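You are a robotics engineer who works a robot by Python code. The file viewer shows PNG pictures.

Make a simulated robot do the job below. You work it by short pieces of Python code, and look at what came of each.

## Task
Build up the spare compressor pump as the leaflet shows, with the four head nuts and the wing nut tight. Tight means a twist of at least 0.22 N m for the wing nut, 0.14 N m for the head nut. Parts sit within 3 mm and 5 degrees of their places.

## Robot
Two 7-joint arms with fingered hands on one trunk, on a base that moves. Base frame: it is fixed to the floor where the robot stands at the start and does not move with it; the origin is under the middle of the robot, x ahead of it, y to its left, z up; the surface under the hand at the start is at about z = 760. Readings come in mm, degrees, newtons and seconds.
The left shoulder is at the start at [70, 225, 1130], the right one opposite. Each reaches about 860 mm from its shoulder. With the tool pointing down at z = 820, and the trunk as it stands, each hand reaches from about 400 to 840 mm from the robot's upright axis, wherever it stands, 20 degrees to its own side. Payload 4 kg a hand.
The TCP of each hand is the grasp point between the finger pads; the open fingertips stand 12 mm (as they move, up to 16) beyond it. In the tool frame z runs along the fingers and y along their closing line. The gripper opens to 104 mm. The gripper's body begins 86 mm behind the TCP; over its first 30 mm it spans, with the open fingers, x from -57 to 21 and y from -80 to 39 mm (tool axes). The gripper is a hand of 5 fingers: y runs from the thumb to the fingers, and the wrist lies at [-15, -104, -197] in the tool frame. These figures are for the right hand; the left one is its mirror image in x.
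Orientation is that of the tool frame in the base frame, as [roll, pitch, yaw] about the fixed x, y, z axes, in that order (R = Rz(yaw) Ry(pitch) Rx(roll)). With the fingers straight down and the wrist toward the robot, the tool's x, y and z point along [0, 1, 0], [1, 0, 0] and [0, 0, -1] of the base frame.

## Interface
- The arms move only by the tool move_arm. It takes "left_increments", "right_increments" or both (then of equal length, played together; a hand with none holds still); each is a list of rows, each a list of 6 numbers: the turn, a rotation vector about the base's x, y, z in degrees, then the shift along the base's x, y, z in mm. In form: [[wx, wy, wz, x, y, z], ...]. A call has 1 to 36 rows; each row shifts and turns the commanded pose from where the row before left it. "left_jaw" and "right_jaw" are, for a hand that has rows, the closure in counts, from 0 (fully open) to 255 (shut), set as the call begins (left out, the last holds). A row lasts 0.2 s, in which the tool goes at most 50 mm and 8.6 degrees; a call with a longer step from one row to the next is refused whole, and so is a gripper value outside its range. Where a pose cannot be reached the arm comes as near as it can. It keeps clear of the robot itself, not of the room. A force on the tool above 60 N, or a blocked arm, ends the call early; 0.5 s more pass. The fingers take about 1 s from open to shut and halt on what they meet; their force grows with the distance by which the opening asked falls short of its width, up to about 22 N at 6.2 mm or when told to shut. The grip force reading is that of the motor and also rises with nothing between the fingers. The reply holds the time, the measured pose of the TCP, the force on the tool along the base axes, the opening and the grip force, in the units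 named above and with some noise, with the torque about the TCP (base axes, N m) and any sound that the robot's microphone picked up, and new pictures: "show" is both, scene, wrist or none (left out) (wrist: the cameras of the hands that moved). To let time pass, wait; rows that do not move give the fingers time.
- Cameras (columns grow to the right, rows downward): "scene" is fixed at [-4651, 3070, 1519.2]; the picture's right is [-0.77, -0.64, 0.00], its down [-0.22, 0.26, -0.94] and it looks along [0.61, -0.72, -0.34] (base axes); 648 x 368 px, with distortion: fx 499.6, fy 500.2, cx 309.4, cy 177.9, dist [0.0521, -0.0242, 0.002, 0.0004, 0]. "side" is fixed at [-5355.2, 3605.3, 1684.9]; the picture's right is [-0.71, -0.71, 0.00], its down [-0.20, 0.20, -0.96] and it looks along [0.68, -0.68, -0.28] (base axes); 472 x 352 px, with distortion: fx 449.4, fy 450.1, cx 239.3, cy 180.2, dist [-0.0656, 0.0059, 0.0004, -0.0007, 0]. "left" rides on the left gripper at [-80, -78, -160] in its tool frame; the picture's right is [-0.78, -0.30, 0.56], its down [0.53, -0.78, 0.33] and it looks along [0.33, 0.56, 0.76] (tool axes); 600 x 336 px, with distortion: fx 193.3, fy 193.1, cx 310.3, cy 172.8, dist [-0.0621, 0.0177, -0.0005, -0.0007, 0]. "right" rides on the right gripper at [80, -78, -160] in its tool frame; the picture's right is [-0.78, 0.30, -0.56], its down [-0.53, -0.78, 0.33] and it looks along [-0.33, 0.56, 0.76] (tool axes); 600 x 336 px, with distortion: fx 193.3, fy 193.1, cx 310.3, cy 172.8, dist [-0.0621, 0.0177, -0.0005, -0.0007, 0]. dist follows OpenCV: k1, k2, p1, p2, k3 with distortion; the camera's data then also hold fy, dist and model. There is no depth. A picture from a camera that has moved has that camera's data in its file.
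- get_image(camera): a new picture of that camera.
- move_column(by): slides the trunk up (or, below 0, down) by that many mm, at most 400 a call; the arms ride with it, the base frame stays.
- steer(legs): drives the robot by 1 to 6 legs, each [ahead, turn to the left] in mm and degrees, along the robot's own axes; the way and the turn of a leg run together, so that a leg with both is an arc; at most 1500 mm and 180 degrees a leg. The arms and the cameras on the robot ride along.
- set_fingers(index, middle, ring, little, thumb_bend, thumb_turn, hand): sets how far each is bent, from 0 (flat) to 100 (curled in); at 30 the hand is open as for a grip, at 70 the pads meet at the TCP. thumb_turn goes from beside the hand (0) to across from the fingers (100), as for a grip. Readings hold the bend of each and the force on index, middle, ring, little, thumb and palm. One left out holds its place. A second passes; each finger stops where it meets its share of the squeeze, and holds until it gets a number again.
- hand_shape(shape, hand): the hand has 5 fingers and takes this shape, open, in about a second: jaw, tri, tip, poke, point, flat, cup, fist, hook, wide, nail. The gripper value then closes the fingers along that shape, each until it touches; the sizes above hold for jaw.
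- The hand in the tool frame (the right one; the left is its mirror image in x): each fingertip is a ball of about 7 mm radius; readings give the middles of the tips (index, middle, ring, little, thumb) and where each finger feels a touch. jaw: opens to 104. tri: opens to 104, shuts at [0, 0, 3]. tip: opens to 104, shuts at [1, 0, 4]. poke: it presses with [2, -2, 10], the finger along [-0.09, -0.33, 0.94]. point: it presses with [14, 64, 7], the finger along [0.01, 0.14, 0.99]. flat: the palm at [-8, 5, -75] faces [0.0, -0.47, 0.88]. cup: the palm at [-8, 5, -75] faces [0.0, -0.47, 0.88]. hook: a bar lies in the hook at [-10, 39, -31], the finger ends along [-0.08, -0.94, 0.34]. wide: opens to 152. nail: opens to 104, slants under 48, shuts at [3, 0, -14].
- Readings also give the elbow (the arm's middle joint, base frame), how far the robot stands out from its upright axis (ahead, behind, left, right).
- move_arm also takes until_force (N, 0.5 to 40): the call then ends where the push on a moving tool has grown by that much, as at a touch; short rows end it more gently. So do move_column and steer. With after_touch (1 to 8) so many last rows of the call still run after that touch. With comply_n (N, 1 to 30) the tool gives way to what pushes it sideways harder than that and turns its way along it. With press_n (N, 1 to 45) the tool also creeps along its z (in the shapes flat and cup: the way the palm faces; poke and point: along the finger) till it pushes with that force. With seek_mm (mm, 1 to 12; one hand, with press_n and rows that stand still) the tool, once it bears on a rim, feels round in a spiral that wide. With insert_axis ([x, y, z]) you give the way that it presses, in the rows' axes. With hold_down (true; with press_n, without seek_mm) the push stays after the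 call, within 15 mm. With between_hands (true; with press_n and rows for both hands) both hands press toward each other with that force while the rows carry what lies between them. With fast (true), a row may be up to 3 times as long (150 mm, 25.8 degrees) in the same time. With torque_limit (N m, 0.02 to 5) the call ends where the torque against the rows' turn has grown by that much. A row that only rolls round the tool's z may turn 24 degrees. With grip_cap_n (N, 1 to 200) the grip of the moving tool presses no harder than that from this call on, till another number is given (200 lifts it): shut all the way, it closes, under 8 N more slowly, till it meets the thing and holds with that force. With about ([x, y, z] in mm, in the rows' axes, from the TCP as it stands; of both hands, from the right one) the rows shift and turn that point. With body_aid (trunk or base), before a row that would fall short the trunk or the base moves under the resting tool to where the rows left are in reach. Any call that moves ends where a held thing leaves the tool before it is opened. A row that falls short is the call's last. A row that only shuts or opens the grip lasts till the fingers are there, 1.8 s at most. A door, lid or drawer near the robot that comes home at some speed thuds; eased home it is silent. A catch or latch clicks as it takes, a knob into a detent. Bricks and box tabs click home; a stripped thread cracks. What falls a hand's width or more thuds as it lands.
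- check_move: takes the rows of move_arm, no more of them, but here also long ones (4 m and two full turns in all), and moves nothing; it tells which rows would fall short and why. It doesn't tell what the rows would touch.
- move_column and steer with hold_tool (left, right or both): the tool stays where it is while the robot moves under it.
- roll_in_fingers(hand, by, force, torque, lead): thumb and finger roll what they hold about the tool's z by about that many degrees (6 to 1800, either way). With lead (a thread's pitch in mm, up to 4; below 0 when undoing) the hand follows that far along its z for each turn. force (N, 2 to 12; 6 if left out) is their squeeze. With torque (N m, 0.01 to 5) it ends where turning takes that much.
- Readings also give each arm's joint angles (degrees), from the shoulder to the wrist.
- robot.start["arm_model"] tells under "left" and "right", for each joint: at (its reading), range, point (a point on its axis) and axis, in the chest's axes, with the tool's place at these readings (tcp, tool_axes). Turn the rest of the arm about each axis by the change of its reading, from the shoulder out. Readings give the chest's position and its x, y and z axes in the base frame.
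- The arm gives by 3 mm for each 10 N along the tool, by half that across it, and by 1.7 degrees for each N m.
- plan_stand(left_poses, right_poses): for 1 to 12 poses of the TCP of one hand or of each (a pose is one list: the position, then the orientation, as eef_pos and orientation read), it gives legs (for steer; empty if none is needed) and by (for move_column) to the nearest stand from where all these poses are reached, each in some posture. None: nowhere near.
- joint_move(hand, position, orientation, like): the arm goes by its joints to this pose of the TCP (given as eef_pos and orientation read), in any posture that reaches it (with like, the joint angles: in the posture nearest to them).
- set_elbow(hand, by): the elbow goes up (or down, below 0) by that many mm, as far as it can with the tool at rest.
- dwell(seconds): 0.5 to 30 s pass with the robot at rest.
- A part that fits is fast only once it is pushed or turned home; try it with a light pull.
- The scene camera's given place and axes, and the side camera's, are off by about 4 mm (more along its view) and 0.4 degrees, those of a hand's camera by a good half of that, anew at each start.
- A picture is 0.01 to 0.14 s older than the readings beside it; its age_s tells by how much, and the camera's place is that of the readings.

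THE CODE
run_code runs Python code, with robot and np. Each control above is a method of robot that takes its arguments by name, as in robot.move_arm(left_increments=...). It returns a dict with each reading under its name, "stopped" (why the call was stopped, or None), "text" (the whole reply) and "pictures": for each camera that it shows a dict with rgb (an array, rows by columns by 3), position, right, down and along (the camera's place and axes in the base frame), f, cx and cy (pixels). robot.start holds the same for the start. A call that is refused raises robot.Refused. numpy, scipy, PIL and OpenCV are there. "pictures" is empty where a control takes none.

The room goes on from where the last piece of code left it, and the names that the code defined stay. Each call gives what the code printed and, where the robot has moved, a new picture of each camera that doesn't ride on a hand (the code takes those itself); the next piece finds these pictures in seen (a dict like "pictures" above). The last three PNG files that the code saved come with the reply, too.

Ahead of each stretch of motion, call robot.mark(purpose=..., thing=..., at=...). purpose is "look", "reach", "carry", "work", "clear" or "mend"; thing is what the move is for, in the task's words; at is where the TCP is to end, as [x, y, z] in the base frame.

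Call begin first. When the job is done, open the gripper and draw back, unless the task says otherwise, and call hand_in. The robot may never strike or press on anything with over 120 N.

Request:
begin()

```text
The code runs in /workdir/runs/start0.
time: 0.0
left_eef_pos: [439.7, 334.6, 1153.2]
left_orientation: [-179.9, 0.0, 90.1]
left_contact_force: [0.6, 0.6, -0.6]
left_torque: [0.0, 0.0, 0.0]
left_grip_width: 103.8
left_grip_force: 0.0
left_shape: jaw
left_bend: [30.0, 30.0, 30.0, 30.0, 30.0, 97.0]
left_finger forces: [0.0, 0.1, 0.0, 0.0, 0.2, 0.0]
left_fingertips: [[-6.4, 57.9, 3.2], [10.3, 58.3, 3.3], [28.5, 60.1, 0.0], [43.2, 56.8, -19.4], [0.2, -58.6, 2.2]]
left_joint angles: [76.6, 62.7, -24.6, 117.3, 78.7, -115.2, 39.7]
left_elbow: [230.4, 512.5, 1113.8]
right_eef_pos: [614.0, -80.6, 1160.8]
right_orientation: [-180.0, 0.1, 90.1]
right_contact_force: [0.6, 0.4, 0.0]
right_torque: [-0.03, -0.02, -0.02]
right_grip_width: 103.6
right_grip_force: 0.0
right_shape: jaw
right_bend: [30.0, 30.0, 30.0, 30.0, 30.0, 97.0]
right_finger forces: [0.0, 0.0, 0.0, 0.1, 0.1, 0.0]
right_fingertips: [[5.3, 57.7, 3.6], [-10.6, 59.7, 3.7], [-27.4, 59.2, 0.8], [-42.5, 57.4, -19.4], [0.0, -58.6, 1.9]]
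right_joint angles: [104.1, 22.1, -69.3, 81.3, -112.9, 97.5, -126.3]
right_elbow: [371.9, -331.9, 1214.8]
trunk travel left (down, up): [-625.0, 315.0]
robot x, y, heading: [-2.9, 2.7, 0.2]
stands out: [690.0, 270.0, 595.0, 409.0]
chest position: [0.3, 0.4, 1129.1]
chest axes: [[1.0, 0.0, -0.0002], [0.0, 1.0, -0.0001], [0.0002, 0.0001, 1.0]]
at 0 s; pictures: scene, side
```

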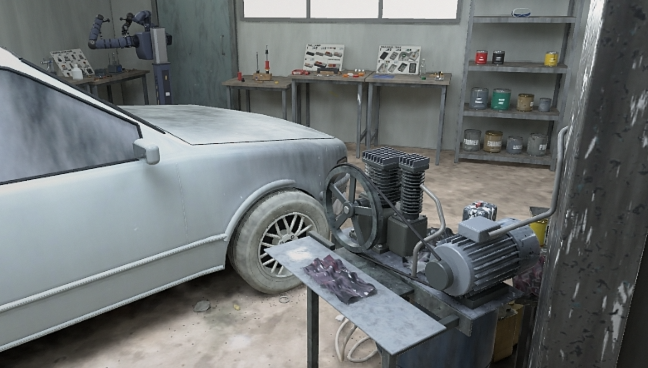

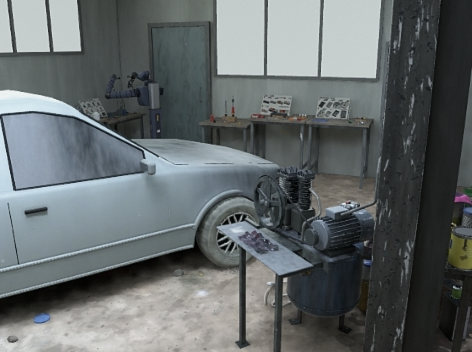

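```python
from PIL import Image
import cv2, json
print(robot.start.keys())
print(robot.start['arm_model'])
def save(p,name,s=2):
    im=Image.fromarray(np.asarray(p['rgb']).astype(np.uint8))
    im=im.resize((im.width*s,im.height*s),Image.LANCZOS); im.save(name)
P={}
for c in ['left','right']:
    r=robot.get_image(camera=c)
    p=r['pictures'][c]; P[c]=p
    print({k:v for k,v in p.items() if k!='rgb'})
    save(p,c+'.png',2)
p=robot.start['pictures']['scene']
im=Image.fromarray(p['rgb']).crop((30,0,200,115)).resize((170*6,115*6),Image.LANCZOS); im.save('sc.png')
```

```text
dict_keys(['stopped', 'text', 'time', 'left_eef_pos', 'left_orientation', 'left_contact_force', 'left_torque', 'left_grip_width', 'left_grip_force', 'left_shape', 'left_bend', 'left_finger forces', 'left_fingertips', 'left_joint angles', 'left_elbow', 'right_eef_pos', 'right_orientation', 'right_contact_force', 'right_torque', 'right_grip_width', 'right_grip_force', 'right_shape', 'right_bend', 'right_finger forces', 'right_fingertips', 'right_joint angles', 'right_elbow', 'trunk travel left (down, up)', 'robot x, y, heading', 'stands out', 'chest position', 'chest axes', 'pictures', 'arm_model'])
{'left': {'at': [76.62, 62.67, -24.58, 117.32, 78.66, -115.17, 39.7], 'range': [[-66.0, 170.0], [-23.0, 147.0], [-147.0, 147.0], [2.0, 144.0], [-164.0, 164.0], [-115.0, 115.0], [-172.0, 172.0]], 'point': [[69.8, 154.9, 0.1], [69.8, 224.9, 0.1], [114.0, 312.8, -10.4], [228.6, 514.2, -18.9], [271.7, 470.9, 61.8], [335.2, 349.2, 221.8], [368.2, 349.2, 177.8]], 'axis': [[0.0, -1.0, -0.0001], [0.2313, -0.0001, 0.9729], [-0.4467, -0.8884, 0.1061], [0.6898, -0.4175, -0.5915], [-0.3013, 0.5774, -0.7588], [-0.5099, -0.77, -0.3835], [-0.6012, 0.0001, 0.7991]], 'slides': [False, False, False, False, False, False, False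], 'tcp': [439.5, 334.2, 24.4], 'tool_axes': [[-0.0007, 1.0, -0.0006], [1.0, 0.0007, -0.0008], [-0.0008, -0.0006, -1.0]]}, 'right': {'at': [104.05, 22.15, -69.32, 81.26, -112.87, 97.51, -126.28], 'range': [[-66.0, 170.0], [-23.0, 147.0], [-147.0, 147.0], [2.0, 144.0], [-164.0, 164.0], [-115.0, 115.0], [-172.0, 172.0]], 'point': [[69.8, -155.1, 0.1], [69.8, -225.1, 0.1], [158.7, -262.5, 22.3], [371.4, -332.2, 82.9], [427.1, -263.0, 131.4], [509.2, -94.6, 227.9], [542.3, -94.6, 184.0]], 'axis': [[0.0, -1.0, -0.0001], [0.243, 0.0001, -0.97], [0.8985, -0.377, 0.225], [-0.3565, -0.3273, 0.8751], [0.3898, 0.7991, 0.4577], [-0.6437, 0.5919, -0.4851], [0.6019, 0.0001, -0.7986]], 'slides': [False, False, False, False, False, False, False], 'tcp': [613.7, -79.6, 30.7], 'tool_axes': [[0.0, 1.0, 0.0002], [1.0, 0.0, 0.0001], [0.0001, 0.0002, -1.0]]}}
{'position': array([ 362.2,  254.9, 1315. ]), 'right': array([-0.2955, -0.7773, -0.5554]), 'down': array([-0.778 ,  0.5333, -0.3322]), 'along': array([ 0.5543,  0.3339, -0.7624]), 'f': 193.3, 'cx': 310.3, 'cy': 172.8, 'fy': 193.1, 'dist': array([-0.0621,  0.0177, -0.0005, -0.0007,  0.    ]), 'model': 'radial', 'age_s': 0.049}
{'position': array([ 535.5,    1.7, 1319.1]), 'right': array([ 0.2961, -0.7762,  0.5567]), 'down': array([-0.7776, -0.5343, -0.3314]), 'along': array([ 0.5547, -0.3348, -0.7617]), 'f': 193.3, 'cx': 310.3, 'cy': 172.8, 'fy': 193.1, 'dist': array([-0.0621,  0.0177, -0.0005, -0.0007,  0.    ]), 'model': 'radial', 'age_s': 0.042}
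at 0 s; pictures: left.png, right.png, sc.png
```

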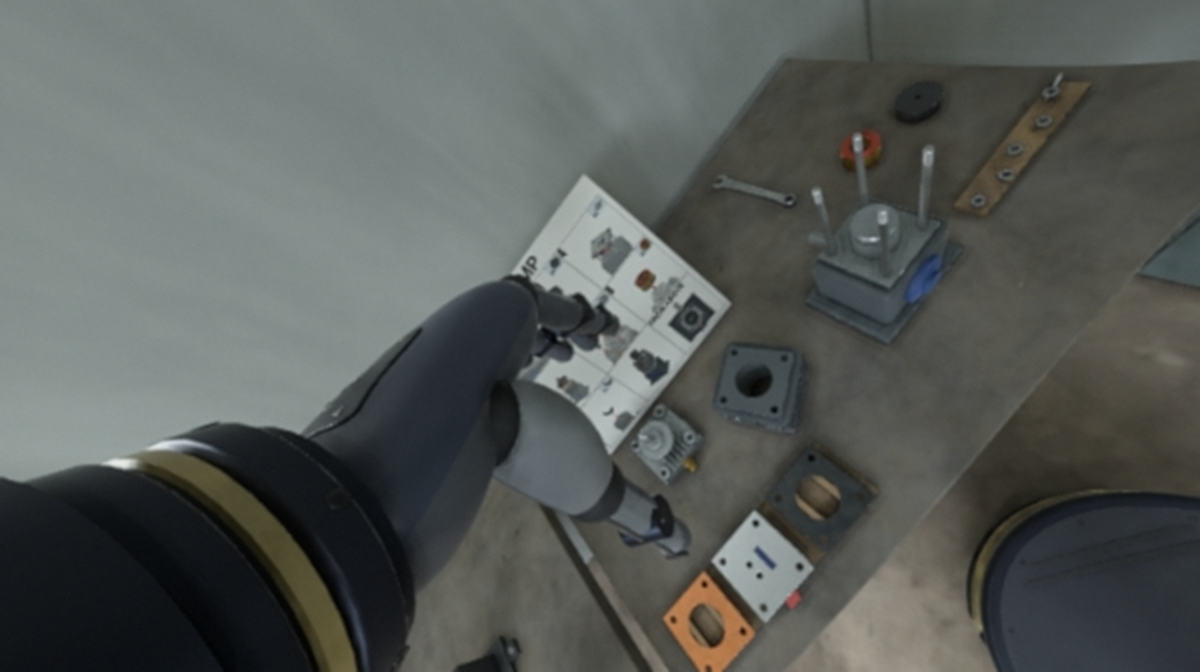

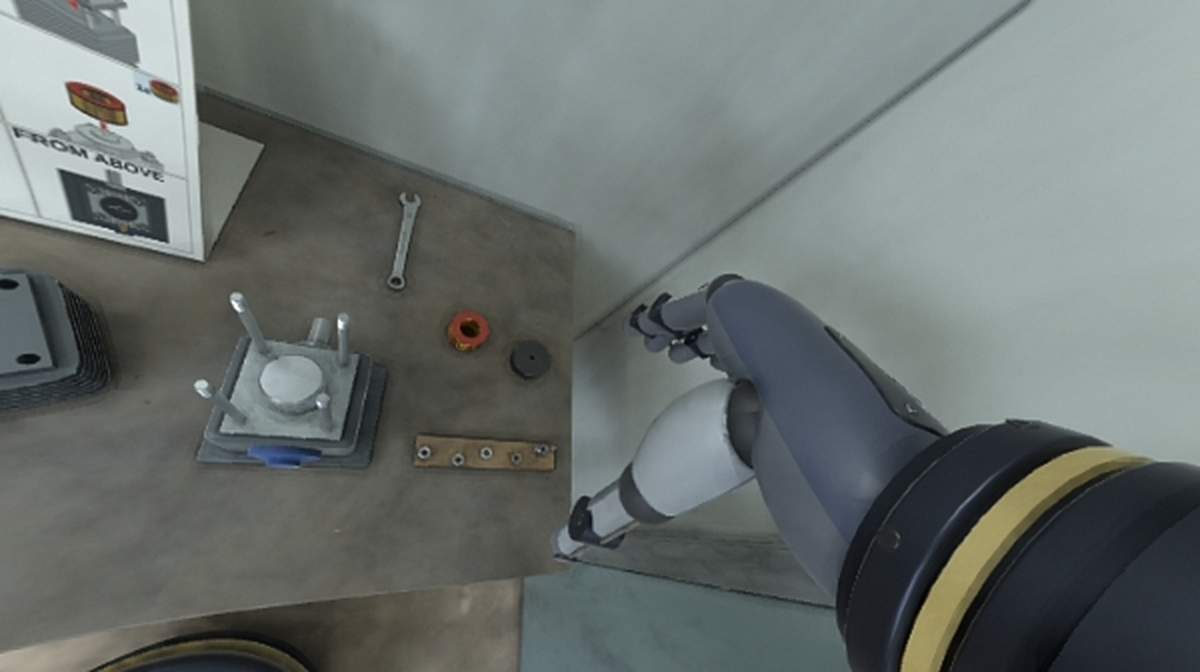

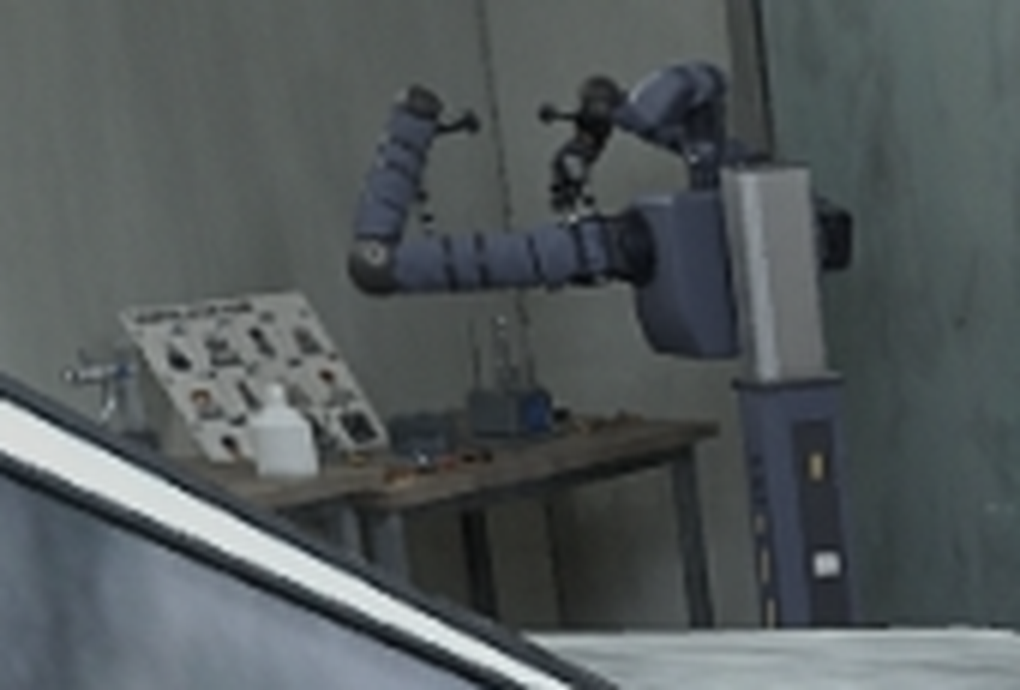

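```python
from scipy.spatial.transform import Rotation as Rot
from PIL import ImageDraw
def KD(p):
    return np.array([[p['f'],0,p['cx']],[0,p['fy'],p['cy']],[0,0,1.]]), np.array(p['dist'],float)
def Rc(p):
    R=np.array([p['right'],p['down'],p['along']],float)
    u,s,vt=np.linalg.svd(R); return u@vt
def proj(p,X):
    X=np.asarray(X,float); sh=X.shape[:-1]
    Y=(X.reshape(-1,3)-p['position'])@Rc(p).T
    z=Y[:,2].copy(); bad=z<1e-3; z[bad]=1e-3
    x=Y[:,0]/z;y=Y[:,1]/z; r2=x*x+y*y
    k1,k2,p1,p2,k3=p['dist']
    f=1+k1*r2+k2*r2*r2+k3*r2**3
    xd=x*f+2*p1*x*y+p2*(r2+2*x*x); yd=y*f+p1*(r2+2*y*y)+2*p2*x*y
    uv=np.stack([p['f']*xd+p['cx'],p['fy']*yd+p['cy']],-1); uv[bad]=-1e4
    return uv.reshape(sh+(2,))
def ray(p,u,v):
    K,D=KD(p)
    q=cv2.undistortPointsIter(np.array([[[u,v]]],float),K,D,None,None,(3,100,1e-9))[0,0]
    d=Rc(p).T@np.array([q[0],q[1],1]); return d/np.linalg.norm(d)
def onz(p,u,v,z):
    d=ray(p,u,v); o=np.array(p['position']); return o+d*(z-o[2])/d[2]
def tri(obs):
    A=np.zeros((3,3));b=np.zeros(3)
    for p,u,v in obs:
        d=ray(p,u,v);M=np.eye(3)-np.outer(d,d);A+=M;b+=M@p['position']
    X=np.linalg.solve(A,b)
    return X,[np.round(proj(p,X)-[u,v],1).tolist() for p,u,v in obs]
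def ortho(p,z,x0,x1,y0,y1,s=2,grid=50,name=None):
    # up = +x, left = +y
    H=int((x1-x0)*s);W=int((y1-y0)*s)
    xs=x1-(np.arange(H)+.5)/s; ys=y1-(np.arange(W)+.5)/s
    X=np.stack(np.broadcast_arrays(xs[:,None],ys[None,:],np.full((1,1),z)),-1)
    uv=proj(p,X).astype(np.float32)
    im=cv2.remap(np.asarray(p['rgb']).astype(np.uint8),uv[...,0],uv[...,1],cv2.INTER_CUBIC)
    im=Image.fromarray(im)
    if grid:
        d=ImageDraw.Draw(im,'RGBA')
        for x in np.arange(np.ceil(x0/grid)*grid,x1+.01,grid):
            d.line([(0,(x1-x)*s),(W,(x1-x)*s)],fill=(255,255,0,60)); d.text((2,(x1-x)*s),str(int(x)),fill=(255,255,0,255))
        for y in np.arange(np.ceil(y0/grid)*grid,y1+.01,grid):
            d.line([((y1-y)*s,0),((y1-y)*s,H)],fill=(255,255,0,60)); d.text(((y1-y)*s+2,2),str(int(y)),fill=(255,255,0,255))
    if name: im.save(name)
    return im
def crop(p,u0,v0,u1,v1,s=8,name=None,grid=10,pts=None):
    im=Image.fromarray(np.asarray(p['rgb']).astype(np.uint8)).crop((u0,v0,u1,v1)).resize(((u1-u0)*s,(v1-v0)*s),Image.BICUBIC)
    d=ImageDraw.Draw(im,'RGBA')
    if grid:
        for u in range(int(np.ceil(u0/grid)*grid),u1,grid):
            x=(u-u0+.5)*s; d.line([(x,0),(x,8)],fill=(255,255,0,255)); d.text((x+2,8),str(u),fill=(255,255,0,255))
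        for v in range(int(np.ceil(v0/grid)*grid),v1,grid):
            y=(v-v0+.5)*s; d.line([(0,y),(8,y)],fill=(255,255,0,255)); d.text((10,y-4),str(v),fill=(255,255,0,255))
    if pts is not None:
        for q in proj(p,np.array(pts,float).reshape(-1,3)):
            x=(q[0]-u0+.5)*s;y=(q[1]-v0+.5)*s
            d.ellipse([x-2,y-2,x+2,y+2],fill=(255,0,255,255))
    if name: im.save(name)
    return im
def avg_image(c,n=6):
    ps=[robot.get_image(camera=c)['pictures'][c] for i in range(n)]
    p=dict(ps[0]); p['rgb']=np.mean([q['rgb'].astype(float) for q in ps],0).round().astype(np.uint8)
    for k in ['position','right','down','along']: p[k]=np.mean([q[k] for q in ps],0)
    return p
L0=avg_image('left');R0=avg_image('right')
ortho(L0,760,250,950,-300,700,1.3,name='a.png')
ortho(R0,760,250,950,-300,700,1.3,name='b.png')
crop(L0,245,80,375,235,7,'c.png')
print(robot.get_image(camera='left')['text'])
```

```text
taken
at 0 s; pictures: a.png, b.png, c.png
```

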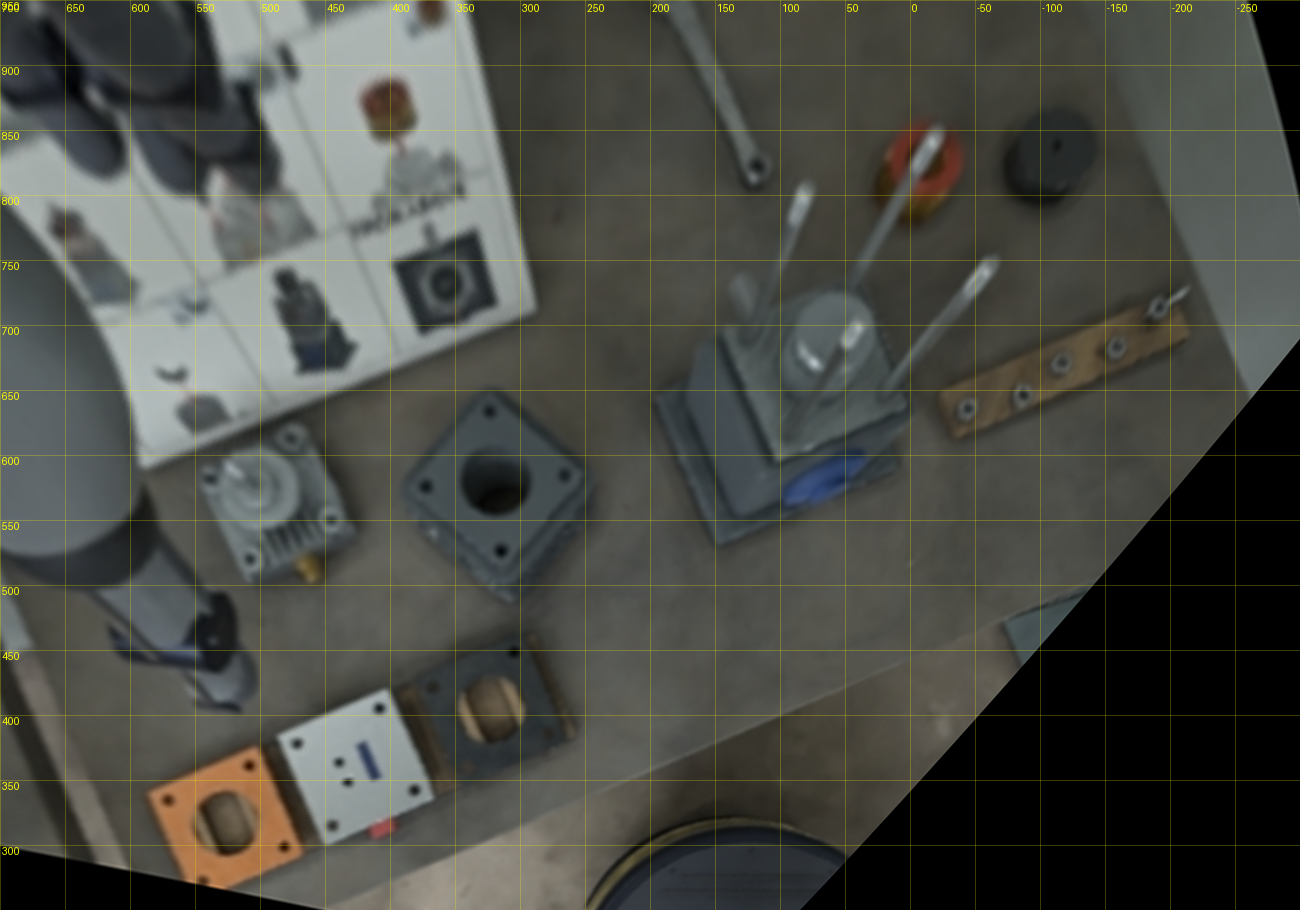

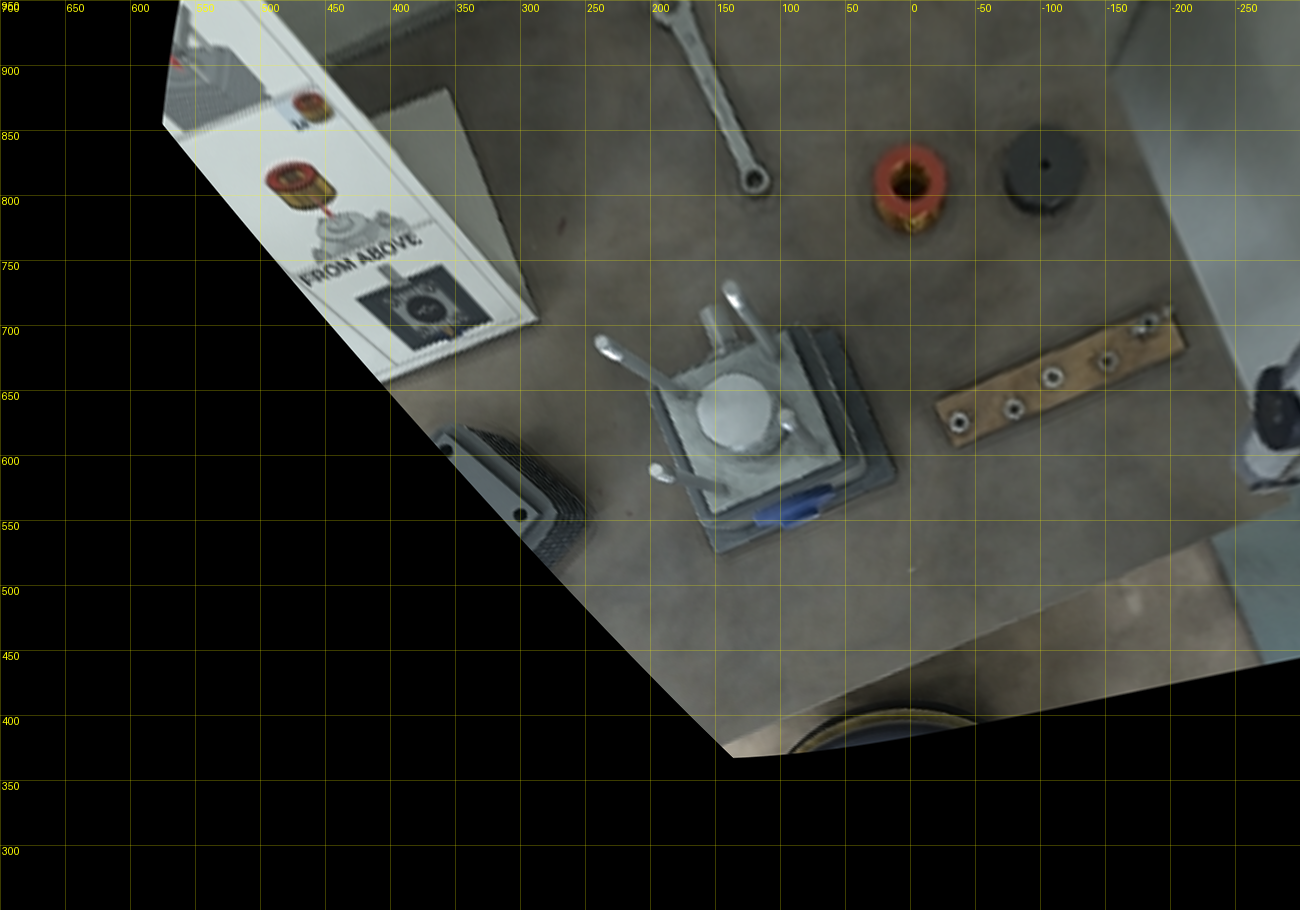

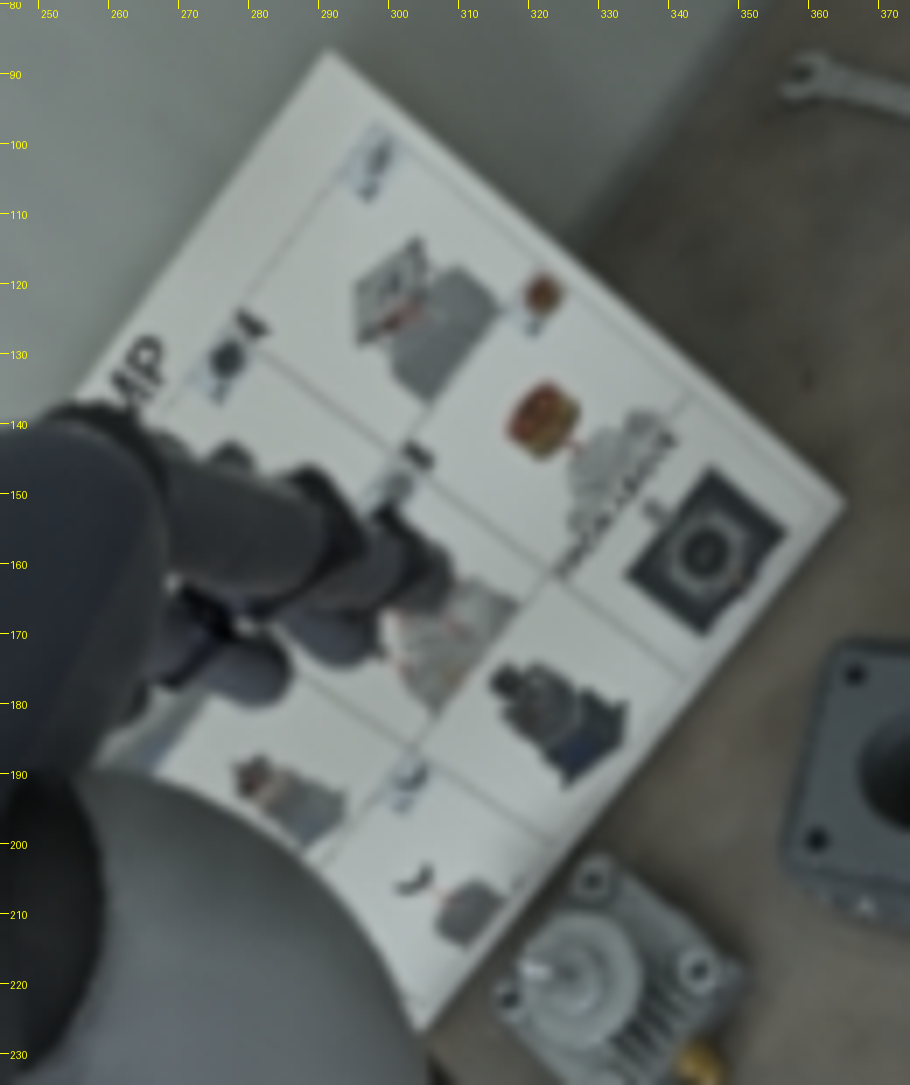

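```python
crop(R0,85,130,205,240,8,'a.png')
crop(L0,395,55,495,180,8,'b.png')
crop(L0,320,215,450,336,8,'c.png')
BR=onz(L0,365.5,151.5,760);print(BR,onz(R0,102.5,130.5,760),onz(L0,305,226.5,760))
print(tri([(L0,365.5,151.5),(R0,102.5,130.5)]))
# top right corner: ray hits vertical plane through BR along table forward
B2=onz(L0,305,226.5,760); el=(B2-BR)/np.linalg.norm(B2-BR); print(el,np.degrees(np.arctan2(-el[0],el[1])))
d=ray(L0,291.5,86.5);o=L0['position'];TR=o+d*((BR-o)@el)/(d@el);print(TR,np.linalg.norm(TR-BR))
```

```text
[710.65774282 287.13188725 760.        ] [705.10458182 284.52395797 760.        ] [590.15624697 588.15159407 760.        ]
(array([706.80611136, 285.58376124, 761.86881535]), [[0.8, 0.3], [-0.1, -1.2]])
[-0.37163955  0.9283771   0.        ] 21.81676837776353
[ 851.06955624  343.34027882 1023.54337802] 303.858474837193
at 0 s; pictures: a.png, b.png, c.png
```

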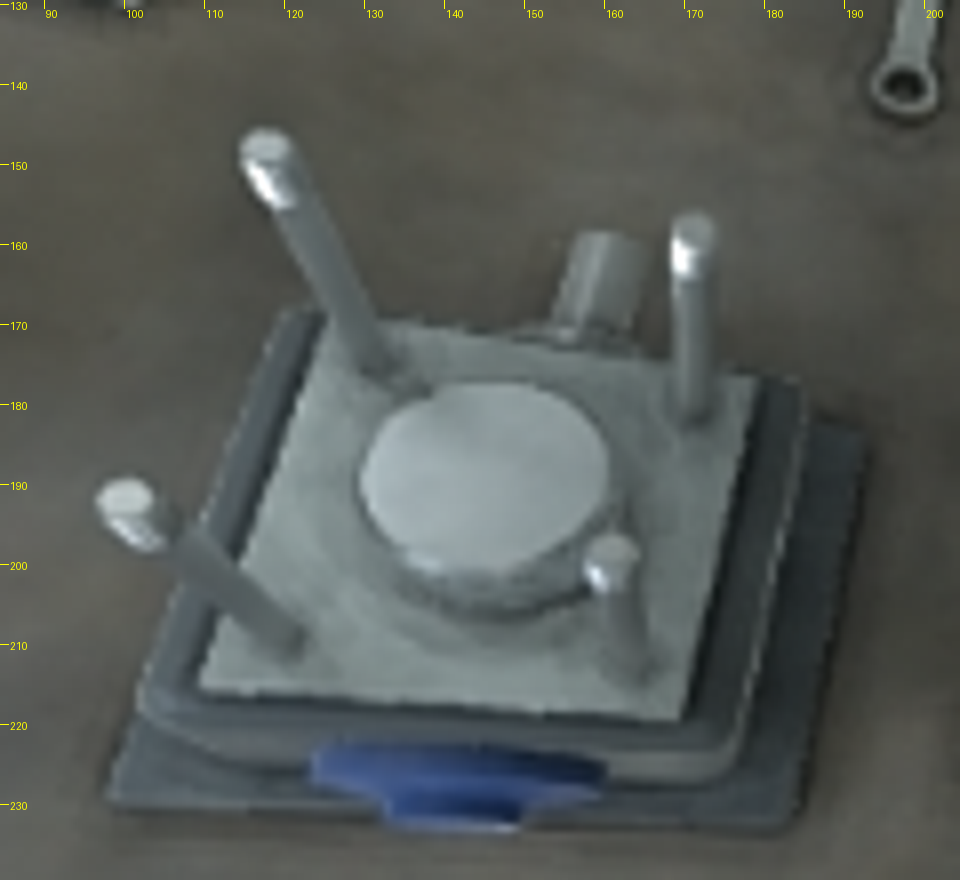

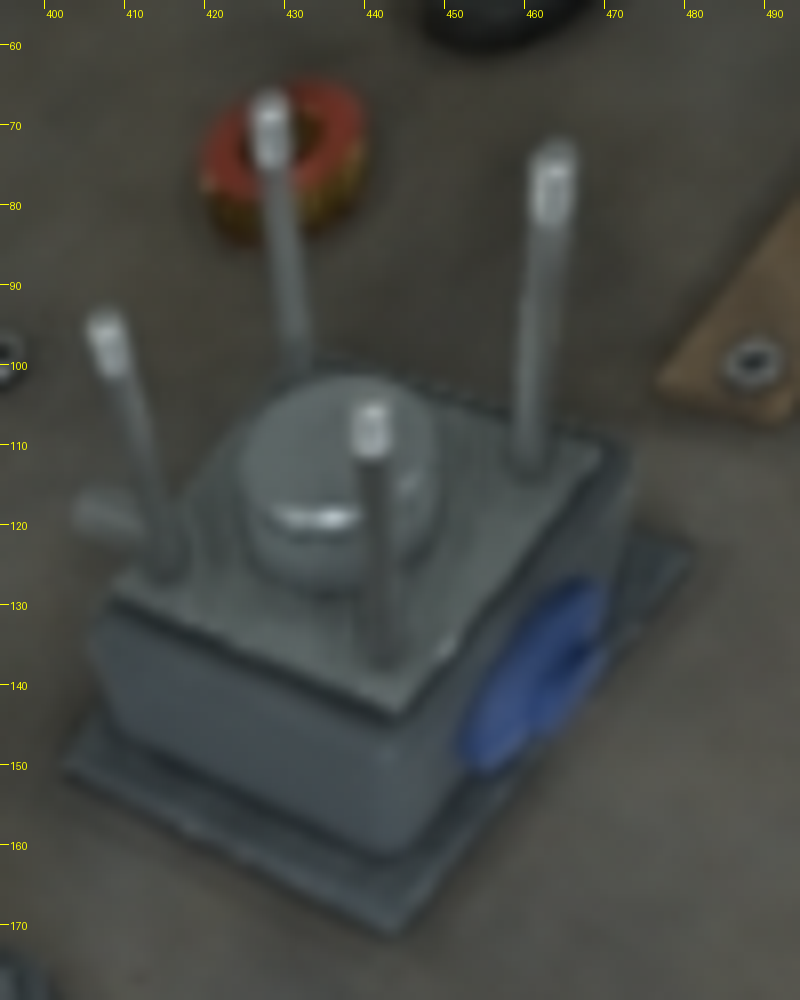

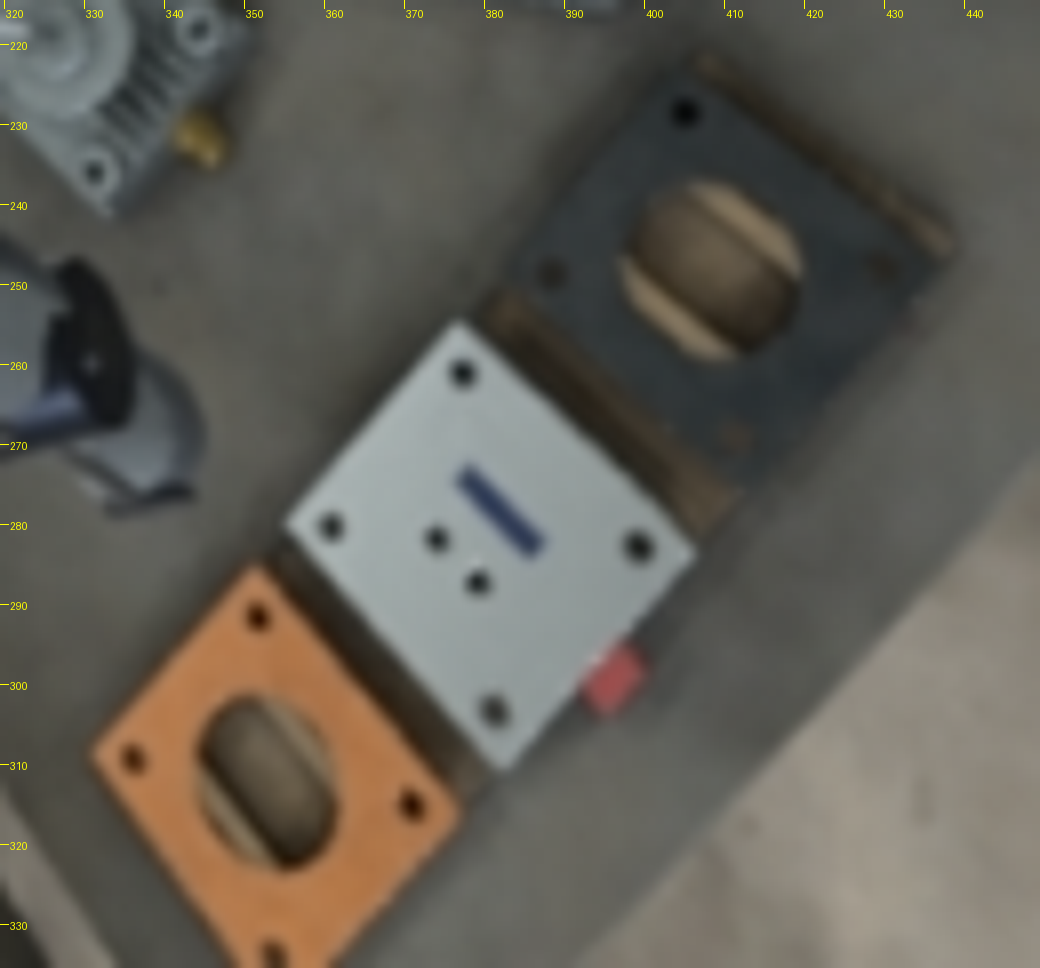

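```python
def Rpy(o): return Rot.from_euler('xyz',o,degrees=True).as_matrix()
def rpy(R): return Rot.from_matrix(R).as_euler('xyz',degrees=True)
def Rz(a): return Rot.from_euler('z',a,degrees=True).as_matrix()
def Rv(v): return Rot.from_rotvec(np.array(v,float),degrees=True).as_matrix()
RD=np.array([[0,1,0],[1,0,0],[0,0,-1.]])
S=dict(robot.start)
CAMT={}
for h,p in [('left',L0),('right',R0)]:
    R=Rpy(S[h+'_orientation']);t=np.array(S[h+'_eef_pos'])
    CAMT[h]=(R.T@(p['position']-t),Rc(p)@R)
    print(CAMT[h])
def camat(h,t,R):
    c,A=CAMT[h];p={k:L0[k] for k in ['f','fy','cx','cy','dist']}
    p['position']=np.array(t)+R@c; M=A@R.T; p['right'],p['down'],p['along']=M
    return p
poly=np.array([(0,235),(52,232),(110,212),(152,213),(200,170),(240,142),(257,137),(280,143),(300,152),(310,165),(300,178),(290,200),(307,232),(335,248),(345,275),(330,282),(300,262),(285,260),(248,238),(205,298),(203,336),(0,336)],np.int32)
mask=np.zeros((336,600),np.uint8);cv2.fillPoly(mask,[poly],1);mask=cv2.dilate(mask,np.ones((7,7),np.uint8))
th=np.radians(21.8);ef=np.array([np.cos(th),np.sin(th),0]);el=np.array([-np.sin(th),np.cos(th),0]);ez=np.array([0,0,1.])
LB=np.array([707,285.5,762]);lup=.5*ef+.866*ez;ln=-.866*ef+.5*ez
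G=np.array([LB+a*el+b*lup for a in np.linspace(10,425,12) for b in np.linspace(15,290,8)])
rng=np.random.default_rng(0);res=[]
hp=np.array([[-6,58,10],[43,57,-12],[0,-60,10],[28,60,7],[50,70,-60],[-20,70,-60]],float)
for i in range(60000):
    t=np.array([rng.uniform(400,650),rng.uniform(350,750),rng.uniform(900,1150)])
    yaw=rng.uniform(0,75);pit=rng.uniform(-10,50);rol=rng.uniform(-25,25)
    R=Rz(yaw)@Rv([0,-pit,0])@Rv([rol,0,0])@RD
    H=t+hp@R.T
    if ((H-LB)@ln).min()<50 or H[:,2].min()<890: continue
    p=camat('left',t,R);uv=proj(p,G)
    if uv[:,0].min()<3 or uv[:,0].max()>596 or uv[:,1].min()<3 or uv[:,1].max()>332: continue
    if mask[uv[:,1].astype(int),uv[:,0].astype(int)].any(): continue
    a=proj(p,G+el)-uv;b=proj(p,G+lup)-uv
    sv=np.linalg.svd(np.stack([a,b],-1),compute_uv=False)[:,1]
    res.append((sv.min(),sv.mean(),*t,yaw,pit,rol))
res.sort(reverse=True);np.set_printoptions(suppress=True,precision=2,linewidth=160);print(np.array(res[:15]))
```

```text
(array([ -79.56461566,  -77.92126051, -161.66424804]), array([[-0.77677073, -0.29596764,  0.55590501],
       [ 0.53457736, -0.77651296,  0.3335486 ],
       [ 0.33294785,  0.55626503,  0.76139014]]))
(array([  82.16047189,  -78.35623991, -158.44363833]), array([[-0.77764666,  0.29470589, -0.55535044],
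       [-0.53238177, -0.77853664,  0.33234073],
       [-0.3344179 ,  0.55410211,  0.76232246]]))
[[   0.52    0.55  515.28  690.41 1037.93   17.56   27.03  -15.07]
 [   0.51    0.53  501.18  697.78 1027.67    8.02   23.8    -5.86]
 [   0.5     0.53  464.34  671.42  955.92   19.01   28.92  -16.67]
 [   0.5     0.54  494.6   673.22 1016.96   26.07   27.33  -20.95]
 [   0.49    0.54  465.63  694.79  998.58   18.5    25.04  -12.93]
 [   0.49    0.54  474.11  665.85  960.29   28.24   19.89  -24.13]
 [   0.49    0.53  509.64  685.13 1050.18   23.21   26.05  -19.41]
 [   0.48    0.51  450.38  641.54  965.28   25.43   26.69  -20.29]
 [   0.48    0.52  435.47  733.34  941.63   22.63   29.67  -22.58]
 [   0.48    0.51  506.01  717.62 1029.1    21.05   28.66  -23.55]
 [   0.47    0.49  477.    708.9  1073.     22.03   28.49  -20.26]
 [   0.47    0.54  574.14  688.33 1067.09   16.19   20.92  -14.94]
 [   0.47    0.52  523.61  739.92 1022.84    4.16   26.96   -8.05]
 [   0.47    0.5   540.94  694.32 1113.47   17.45   28.69  -18.72]
 [   0.47    0.53  422.38  647.02  949.69   35.78   26.37  -24.76]]
at 0 s; pictures: none, as the robot has not moved
```

```python
polyR=np.array([(600,237),(560,228),(490,209),(465,208),(425,170),(365,137),(345,145),(313,152),(313,170),(340,185),(358,186),(325,210),(308,240),(285,250),(274,275),(285,283),(312,272),(340,260),(378,245),(400,285),(420,298),(422,336),(600,336)],np.int32)
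maskR=np.zeros((336,600),np.uint8);cv2.fillPoly(maskR,[polyR],1);maskR=cv2.dilate(maskR,np.ones((7,7),np.uint8))
def search(h,G,lo,hi,N=40000,ang=((-10,70),(-10,50),(-25,25))):
    res=[];mk=maskR if h=='right' else mask
    hq=hp*([-1,1,1] if h=='right' else [1,1,1])
    for i in range(N):
        t=rng.uniform(lo,hi)
        yaw,pit,rol=[rng.uniform(*a) for a in ang]
        R=Rz(yaw)@Rv([0,-pit,0])@Rv([rol,0,0])@RD
        H=t+hq@R.T
        if ((H-LB)@ln).min()<50 or H[:,2].min()<890: continue
        p=camat(h,t,R);uv=proj(p,G)
        if uv[:,0].min()<3 or uv[:,0].max()>596 or uv[:,1].min()<3 or uv[:,1].max()>332: continue
        if mk[uv[:,1].astype(int),uv[:,0].astype(int)].any(): continue
        a=proj(p,G+el)-uv;b=proj(p,G+lup)-uv
        sv=np.linalg.svd(np.stack([a,b],-1),compute_uv=False)[:,1]
        res.append((sv.min(),sv.mean(),*t,yaw,pit,rol))
    res.sort(reverse=True);return np.array(res[:10])
print(search('right',G,[450,100,920],[750,400,1150],80000))
G1=np.array([LB+a*el+b*lup for a in np.linspace(10,220,6) for b in np.linspace(15,270,8)])
G2=np.array([LB+a*el+b*lup for a in np.linspace(210,425,6) for b in np.linspace(15,270,8)])
print(search('left',G1,[450,350,900],[700,700,1100]))
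print(search('left',G2,[400,450,900],[650,800,1100]))
```

```text
[[   0.53    0.57  683.81  232.6  1005.08   25.85   26.41   13.91]
 [   0.53    0.56  688.03  225.22 1006.79   28.95   25.83   12.3 ]
 [   0.53    0.59  747.74  317.73 1053.65   46.45   23.99    1.13]
 [   0.52    0.56  748.29  382.   1128.95   69.93    5.95  -24.43]
 [   0.52    0.54  712.78  289.14 1083.95   42.87   23.35    0.68]
 [   0.52    0.54  670.33  206.89  976.83   21.6    24.65   20.28]
 [   0.52    0.57  693.81  258.59  984.13   21.94   21.51   20.94]
 [   0.52    0.55  679.06  256.65 1037.     24.41   27.85   14.62]
 [   0.51    0.56  744.85  332.04 1092.15   56.03   18.47   -9.25]
 [   0.51    0.56  692.49  217.34  991.26   18.95   21.97   21.97]]
[[   0.66    0.74  641.73  532.69 1005.09    1.06   21.85   13.31]
 [   0.65    0.71  612.32  553.23  988.8     3.99   25.84    6.78]
 [   0.63    0.7   629.63  517.86  981.96   23.     35.08  -16.42]
 [   0.63    0.67  608.12  549.51  980.6    -7.44   16.61   14.  ]
 [   0.63    0.69  606.    551.3   991.99   22.82   28.81  -11.66]
 [   0.63    0.69  633.47  505.66  998.1    27.     33.19  -17.67]
 [   0.63    0.67  606.72  567.72  990.92   25.51   32.3   -22.09]
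 [   0.63    0.65  652.68  528.02 1064.98   -8.12   19.46   15.61]
 [   0.62    0.67  599.25  532.99  970.5    -2.44   18.88   12.56]
 [   0.62    0.68  631.45  549.28 1012.55   -3.37   18.36   10.82]]
[[   0.65    0.68  527.62  785.22  992.35   20.3    28.05  -16.44]
 [   0.65    0.68  552.31  754.21 1036.17   -6.04   21.44   14.94]
 [   0.65    0.69  544.85  771.5  1016.88   -2.32   25.05    8.82]
 [   0.64    0.7   563.1   725.39 1027.53    6.42   31.88    1.03]
 [   0.64    0.73  549.94  708.72  981.64    6.37   23.21    9.65]
 [   0.63    0.73  520.29  715.88  940.84   18.5    28.57   -3.23]
 [   0.62    0.72  540.6   722.28  952.15    3.18   30.78    6.65]
 [   0.62    0.73  504.99  710.01  926.33   33.37   27.01  -16.61]
 [   0.62    0.65  503.81  715.36  931.78   18.74   27.12  -14.75]
 [   0.62    0.66  574.71  746.96 1059.04   -2.25   25.73    5.28]]
at 0 s; pictures: none, as the robot has not moved
```

```python
np.set_printoptions(suppress=True,precision=1,linewidth=160)
for n,a,b in [('BL',(407.5,94.5),(117.7,147.7)),('BR',(428.3,67),(171.2,158.5)),('FR',(463.8,73.5),(161,198.3)),('FL',(441,105.5),(100,191.5)),
 ('bBL',(415.5,125),(131.5,174.5)),('bFL',(442.5,136),(120.5,209.5)),('bFR',(460.5,112),(163.5,213)),('dFL',(444,143.5),(109.3,215.3)),('dFR',(470,111),(169.8,219.3)),('dBL',(408,128),(125.5,168.5)),('pist',(437,111),(145,189)),
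 ('footFL',(443.5,170.5),(98,229)),('footFR',(481,123),(184,232.5)),('nut1',(488.7,99.5),(212,226.3)),('ring',(395,99.7),(197.5,140))]:
    print(n,tri([(L0,*a),(R0,*b)]))
crop(R0,195,140,295,250,9,'a.png')
crop(R0,0,120,70,215,9,'b.png')
crop(L0,305,160,415,250,9,'c.png')
```

```text
BL (array([629.6, 147.2, 976.9]), [[0.8, 0.3], [-0.0, -1.2]])
BR (array([654.5,  86.1, 978. ]), [[1.1, 0.3], [-0.0, -1.3]])
FR (array([595.1,  60.5, 977.3]), [[1.2, 0.2], [-0.0, -1.3]])
FL (array([568.9, 122. , 974.4]), [[0.4, 0.1], [0.0, -0.5]])
bBL (array([629.4, 146.7, 861.5]), [[0.9, 0.3], [-0.0, -1.2]])
bFL (array([568.7, 120.3, 859.1]), [[1.2, 0.3], [-0.0, -1.4]])
bFR (array([593.8,  60.8, 861.7]), [[1.6, 0.3], [-0.0, -1.6]])
dFL (array([553.6, 127.8, 855.1]), [[1.1, 0.3], [0.0, -1.3]])
dFR (array([588.2,  44.7, 854.7]), [[0.9, 0.2], [-0.0, -0.9]])
dBL (array([635.4, 162.8, 858. ]), [[1.2, 0.4], [-0.0, -1.5]])
pist (array([610.6, 104.1, 894.7]), [[0.7, 0.2], [-0.0, -0.8]])
footFL (array([527.5, 148. , 770.8]), [[1.0, 0.3], [0.0, -1.2]])
footFR (array([585.6,  10.7, 769.4]), [[1.3, 0.2], [-0.1, -1.2]])
nut1 (array([623.5, -35.9, 780.6]), [[1.6, 0.2], [-0.1, -1.3]])
ring (array([808.6, 118.8, 768.9]), [[0.2, 0.1], [0.0, -0.2]])
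at 0 s; pictures: a.png, b.png, c.png
```

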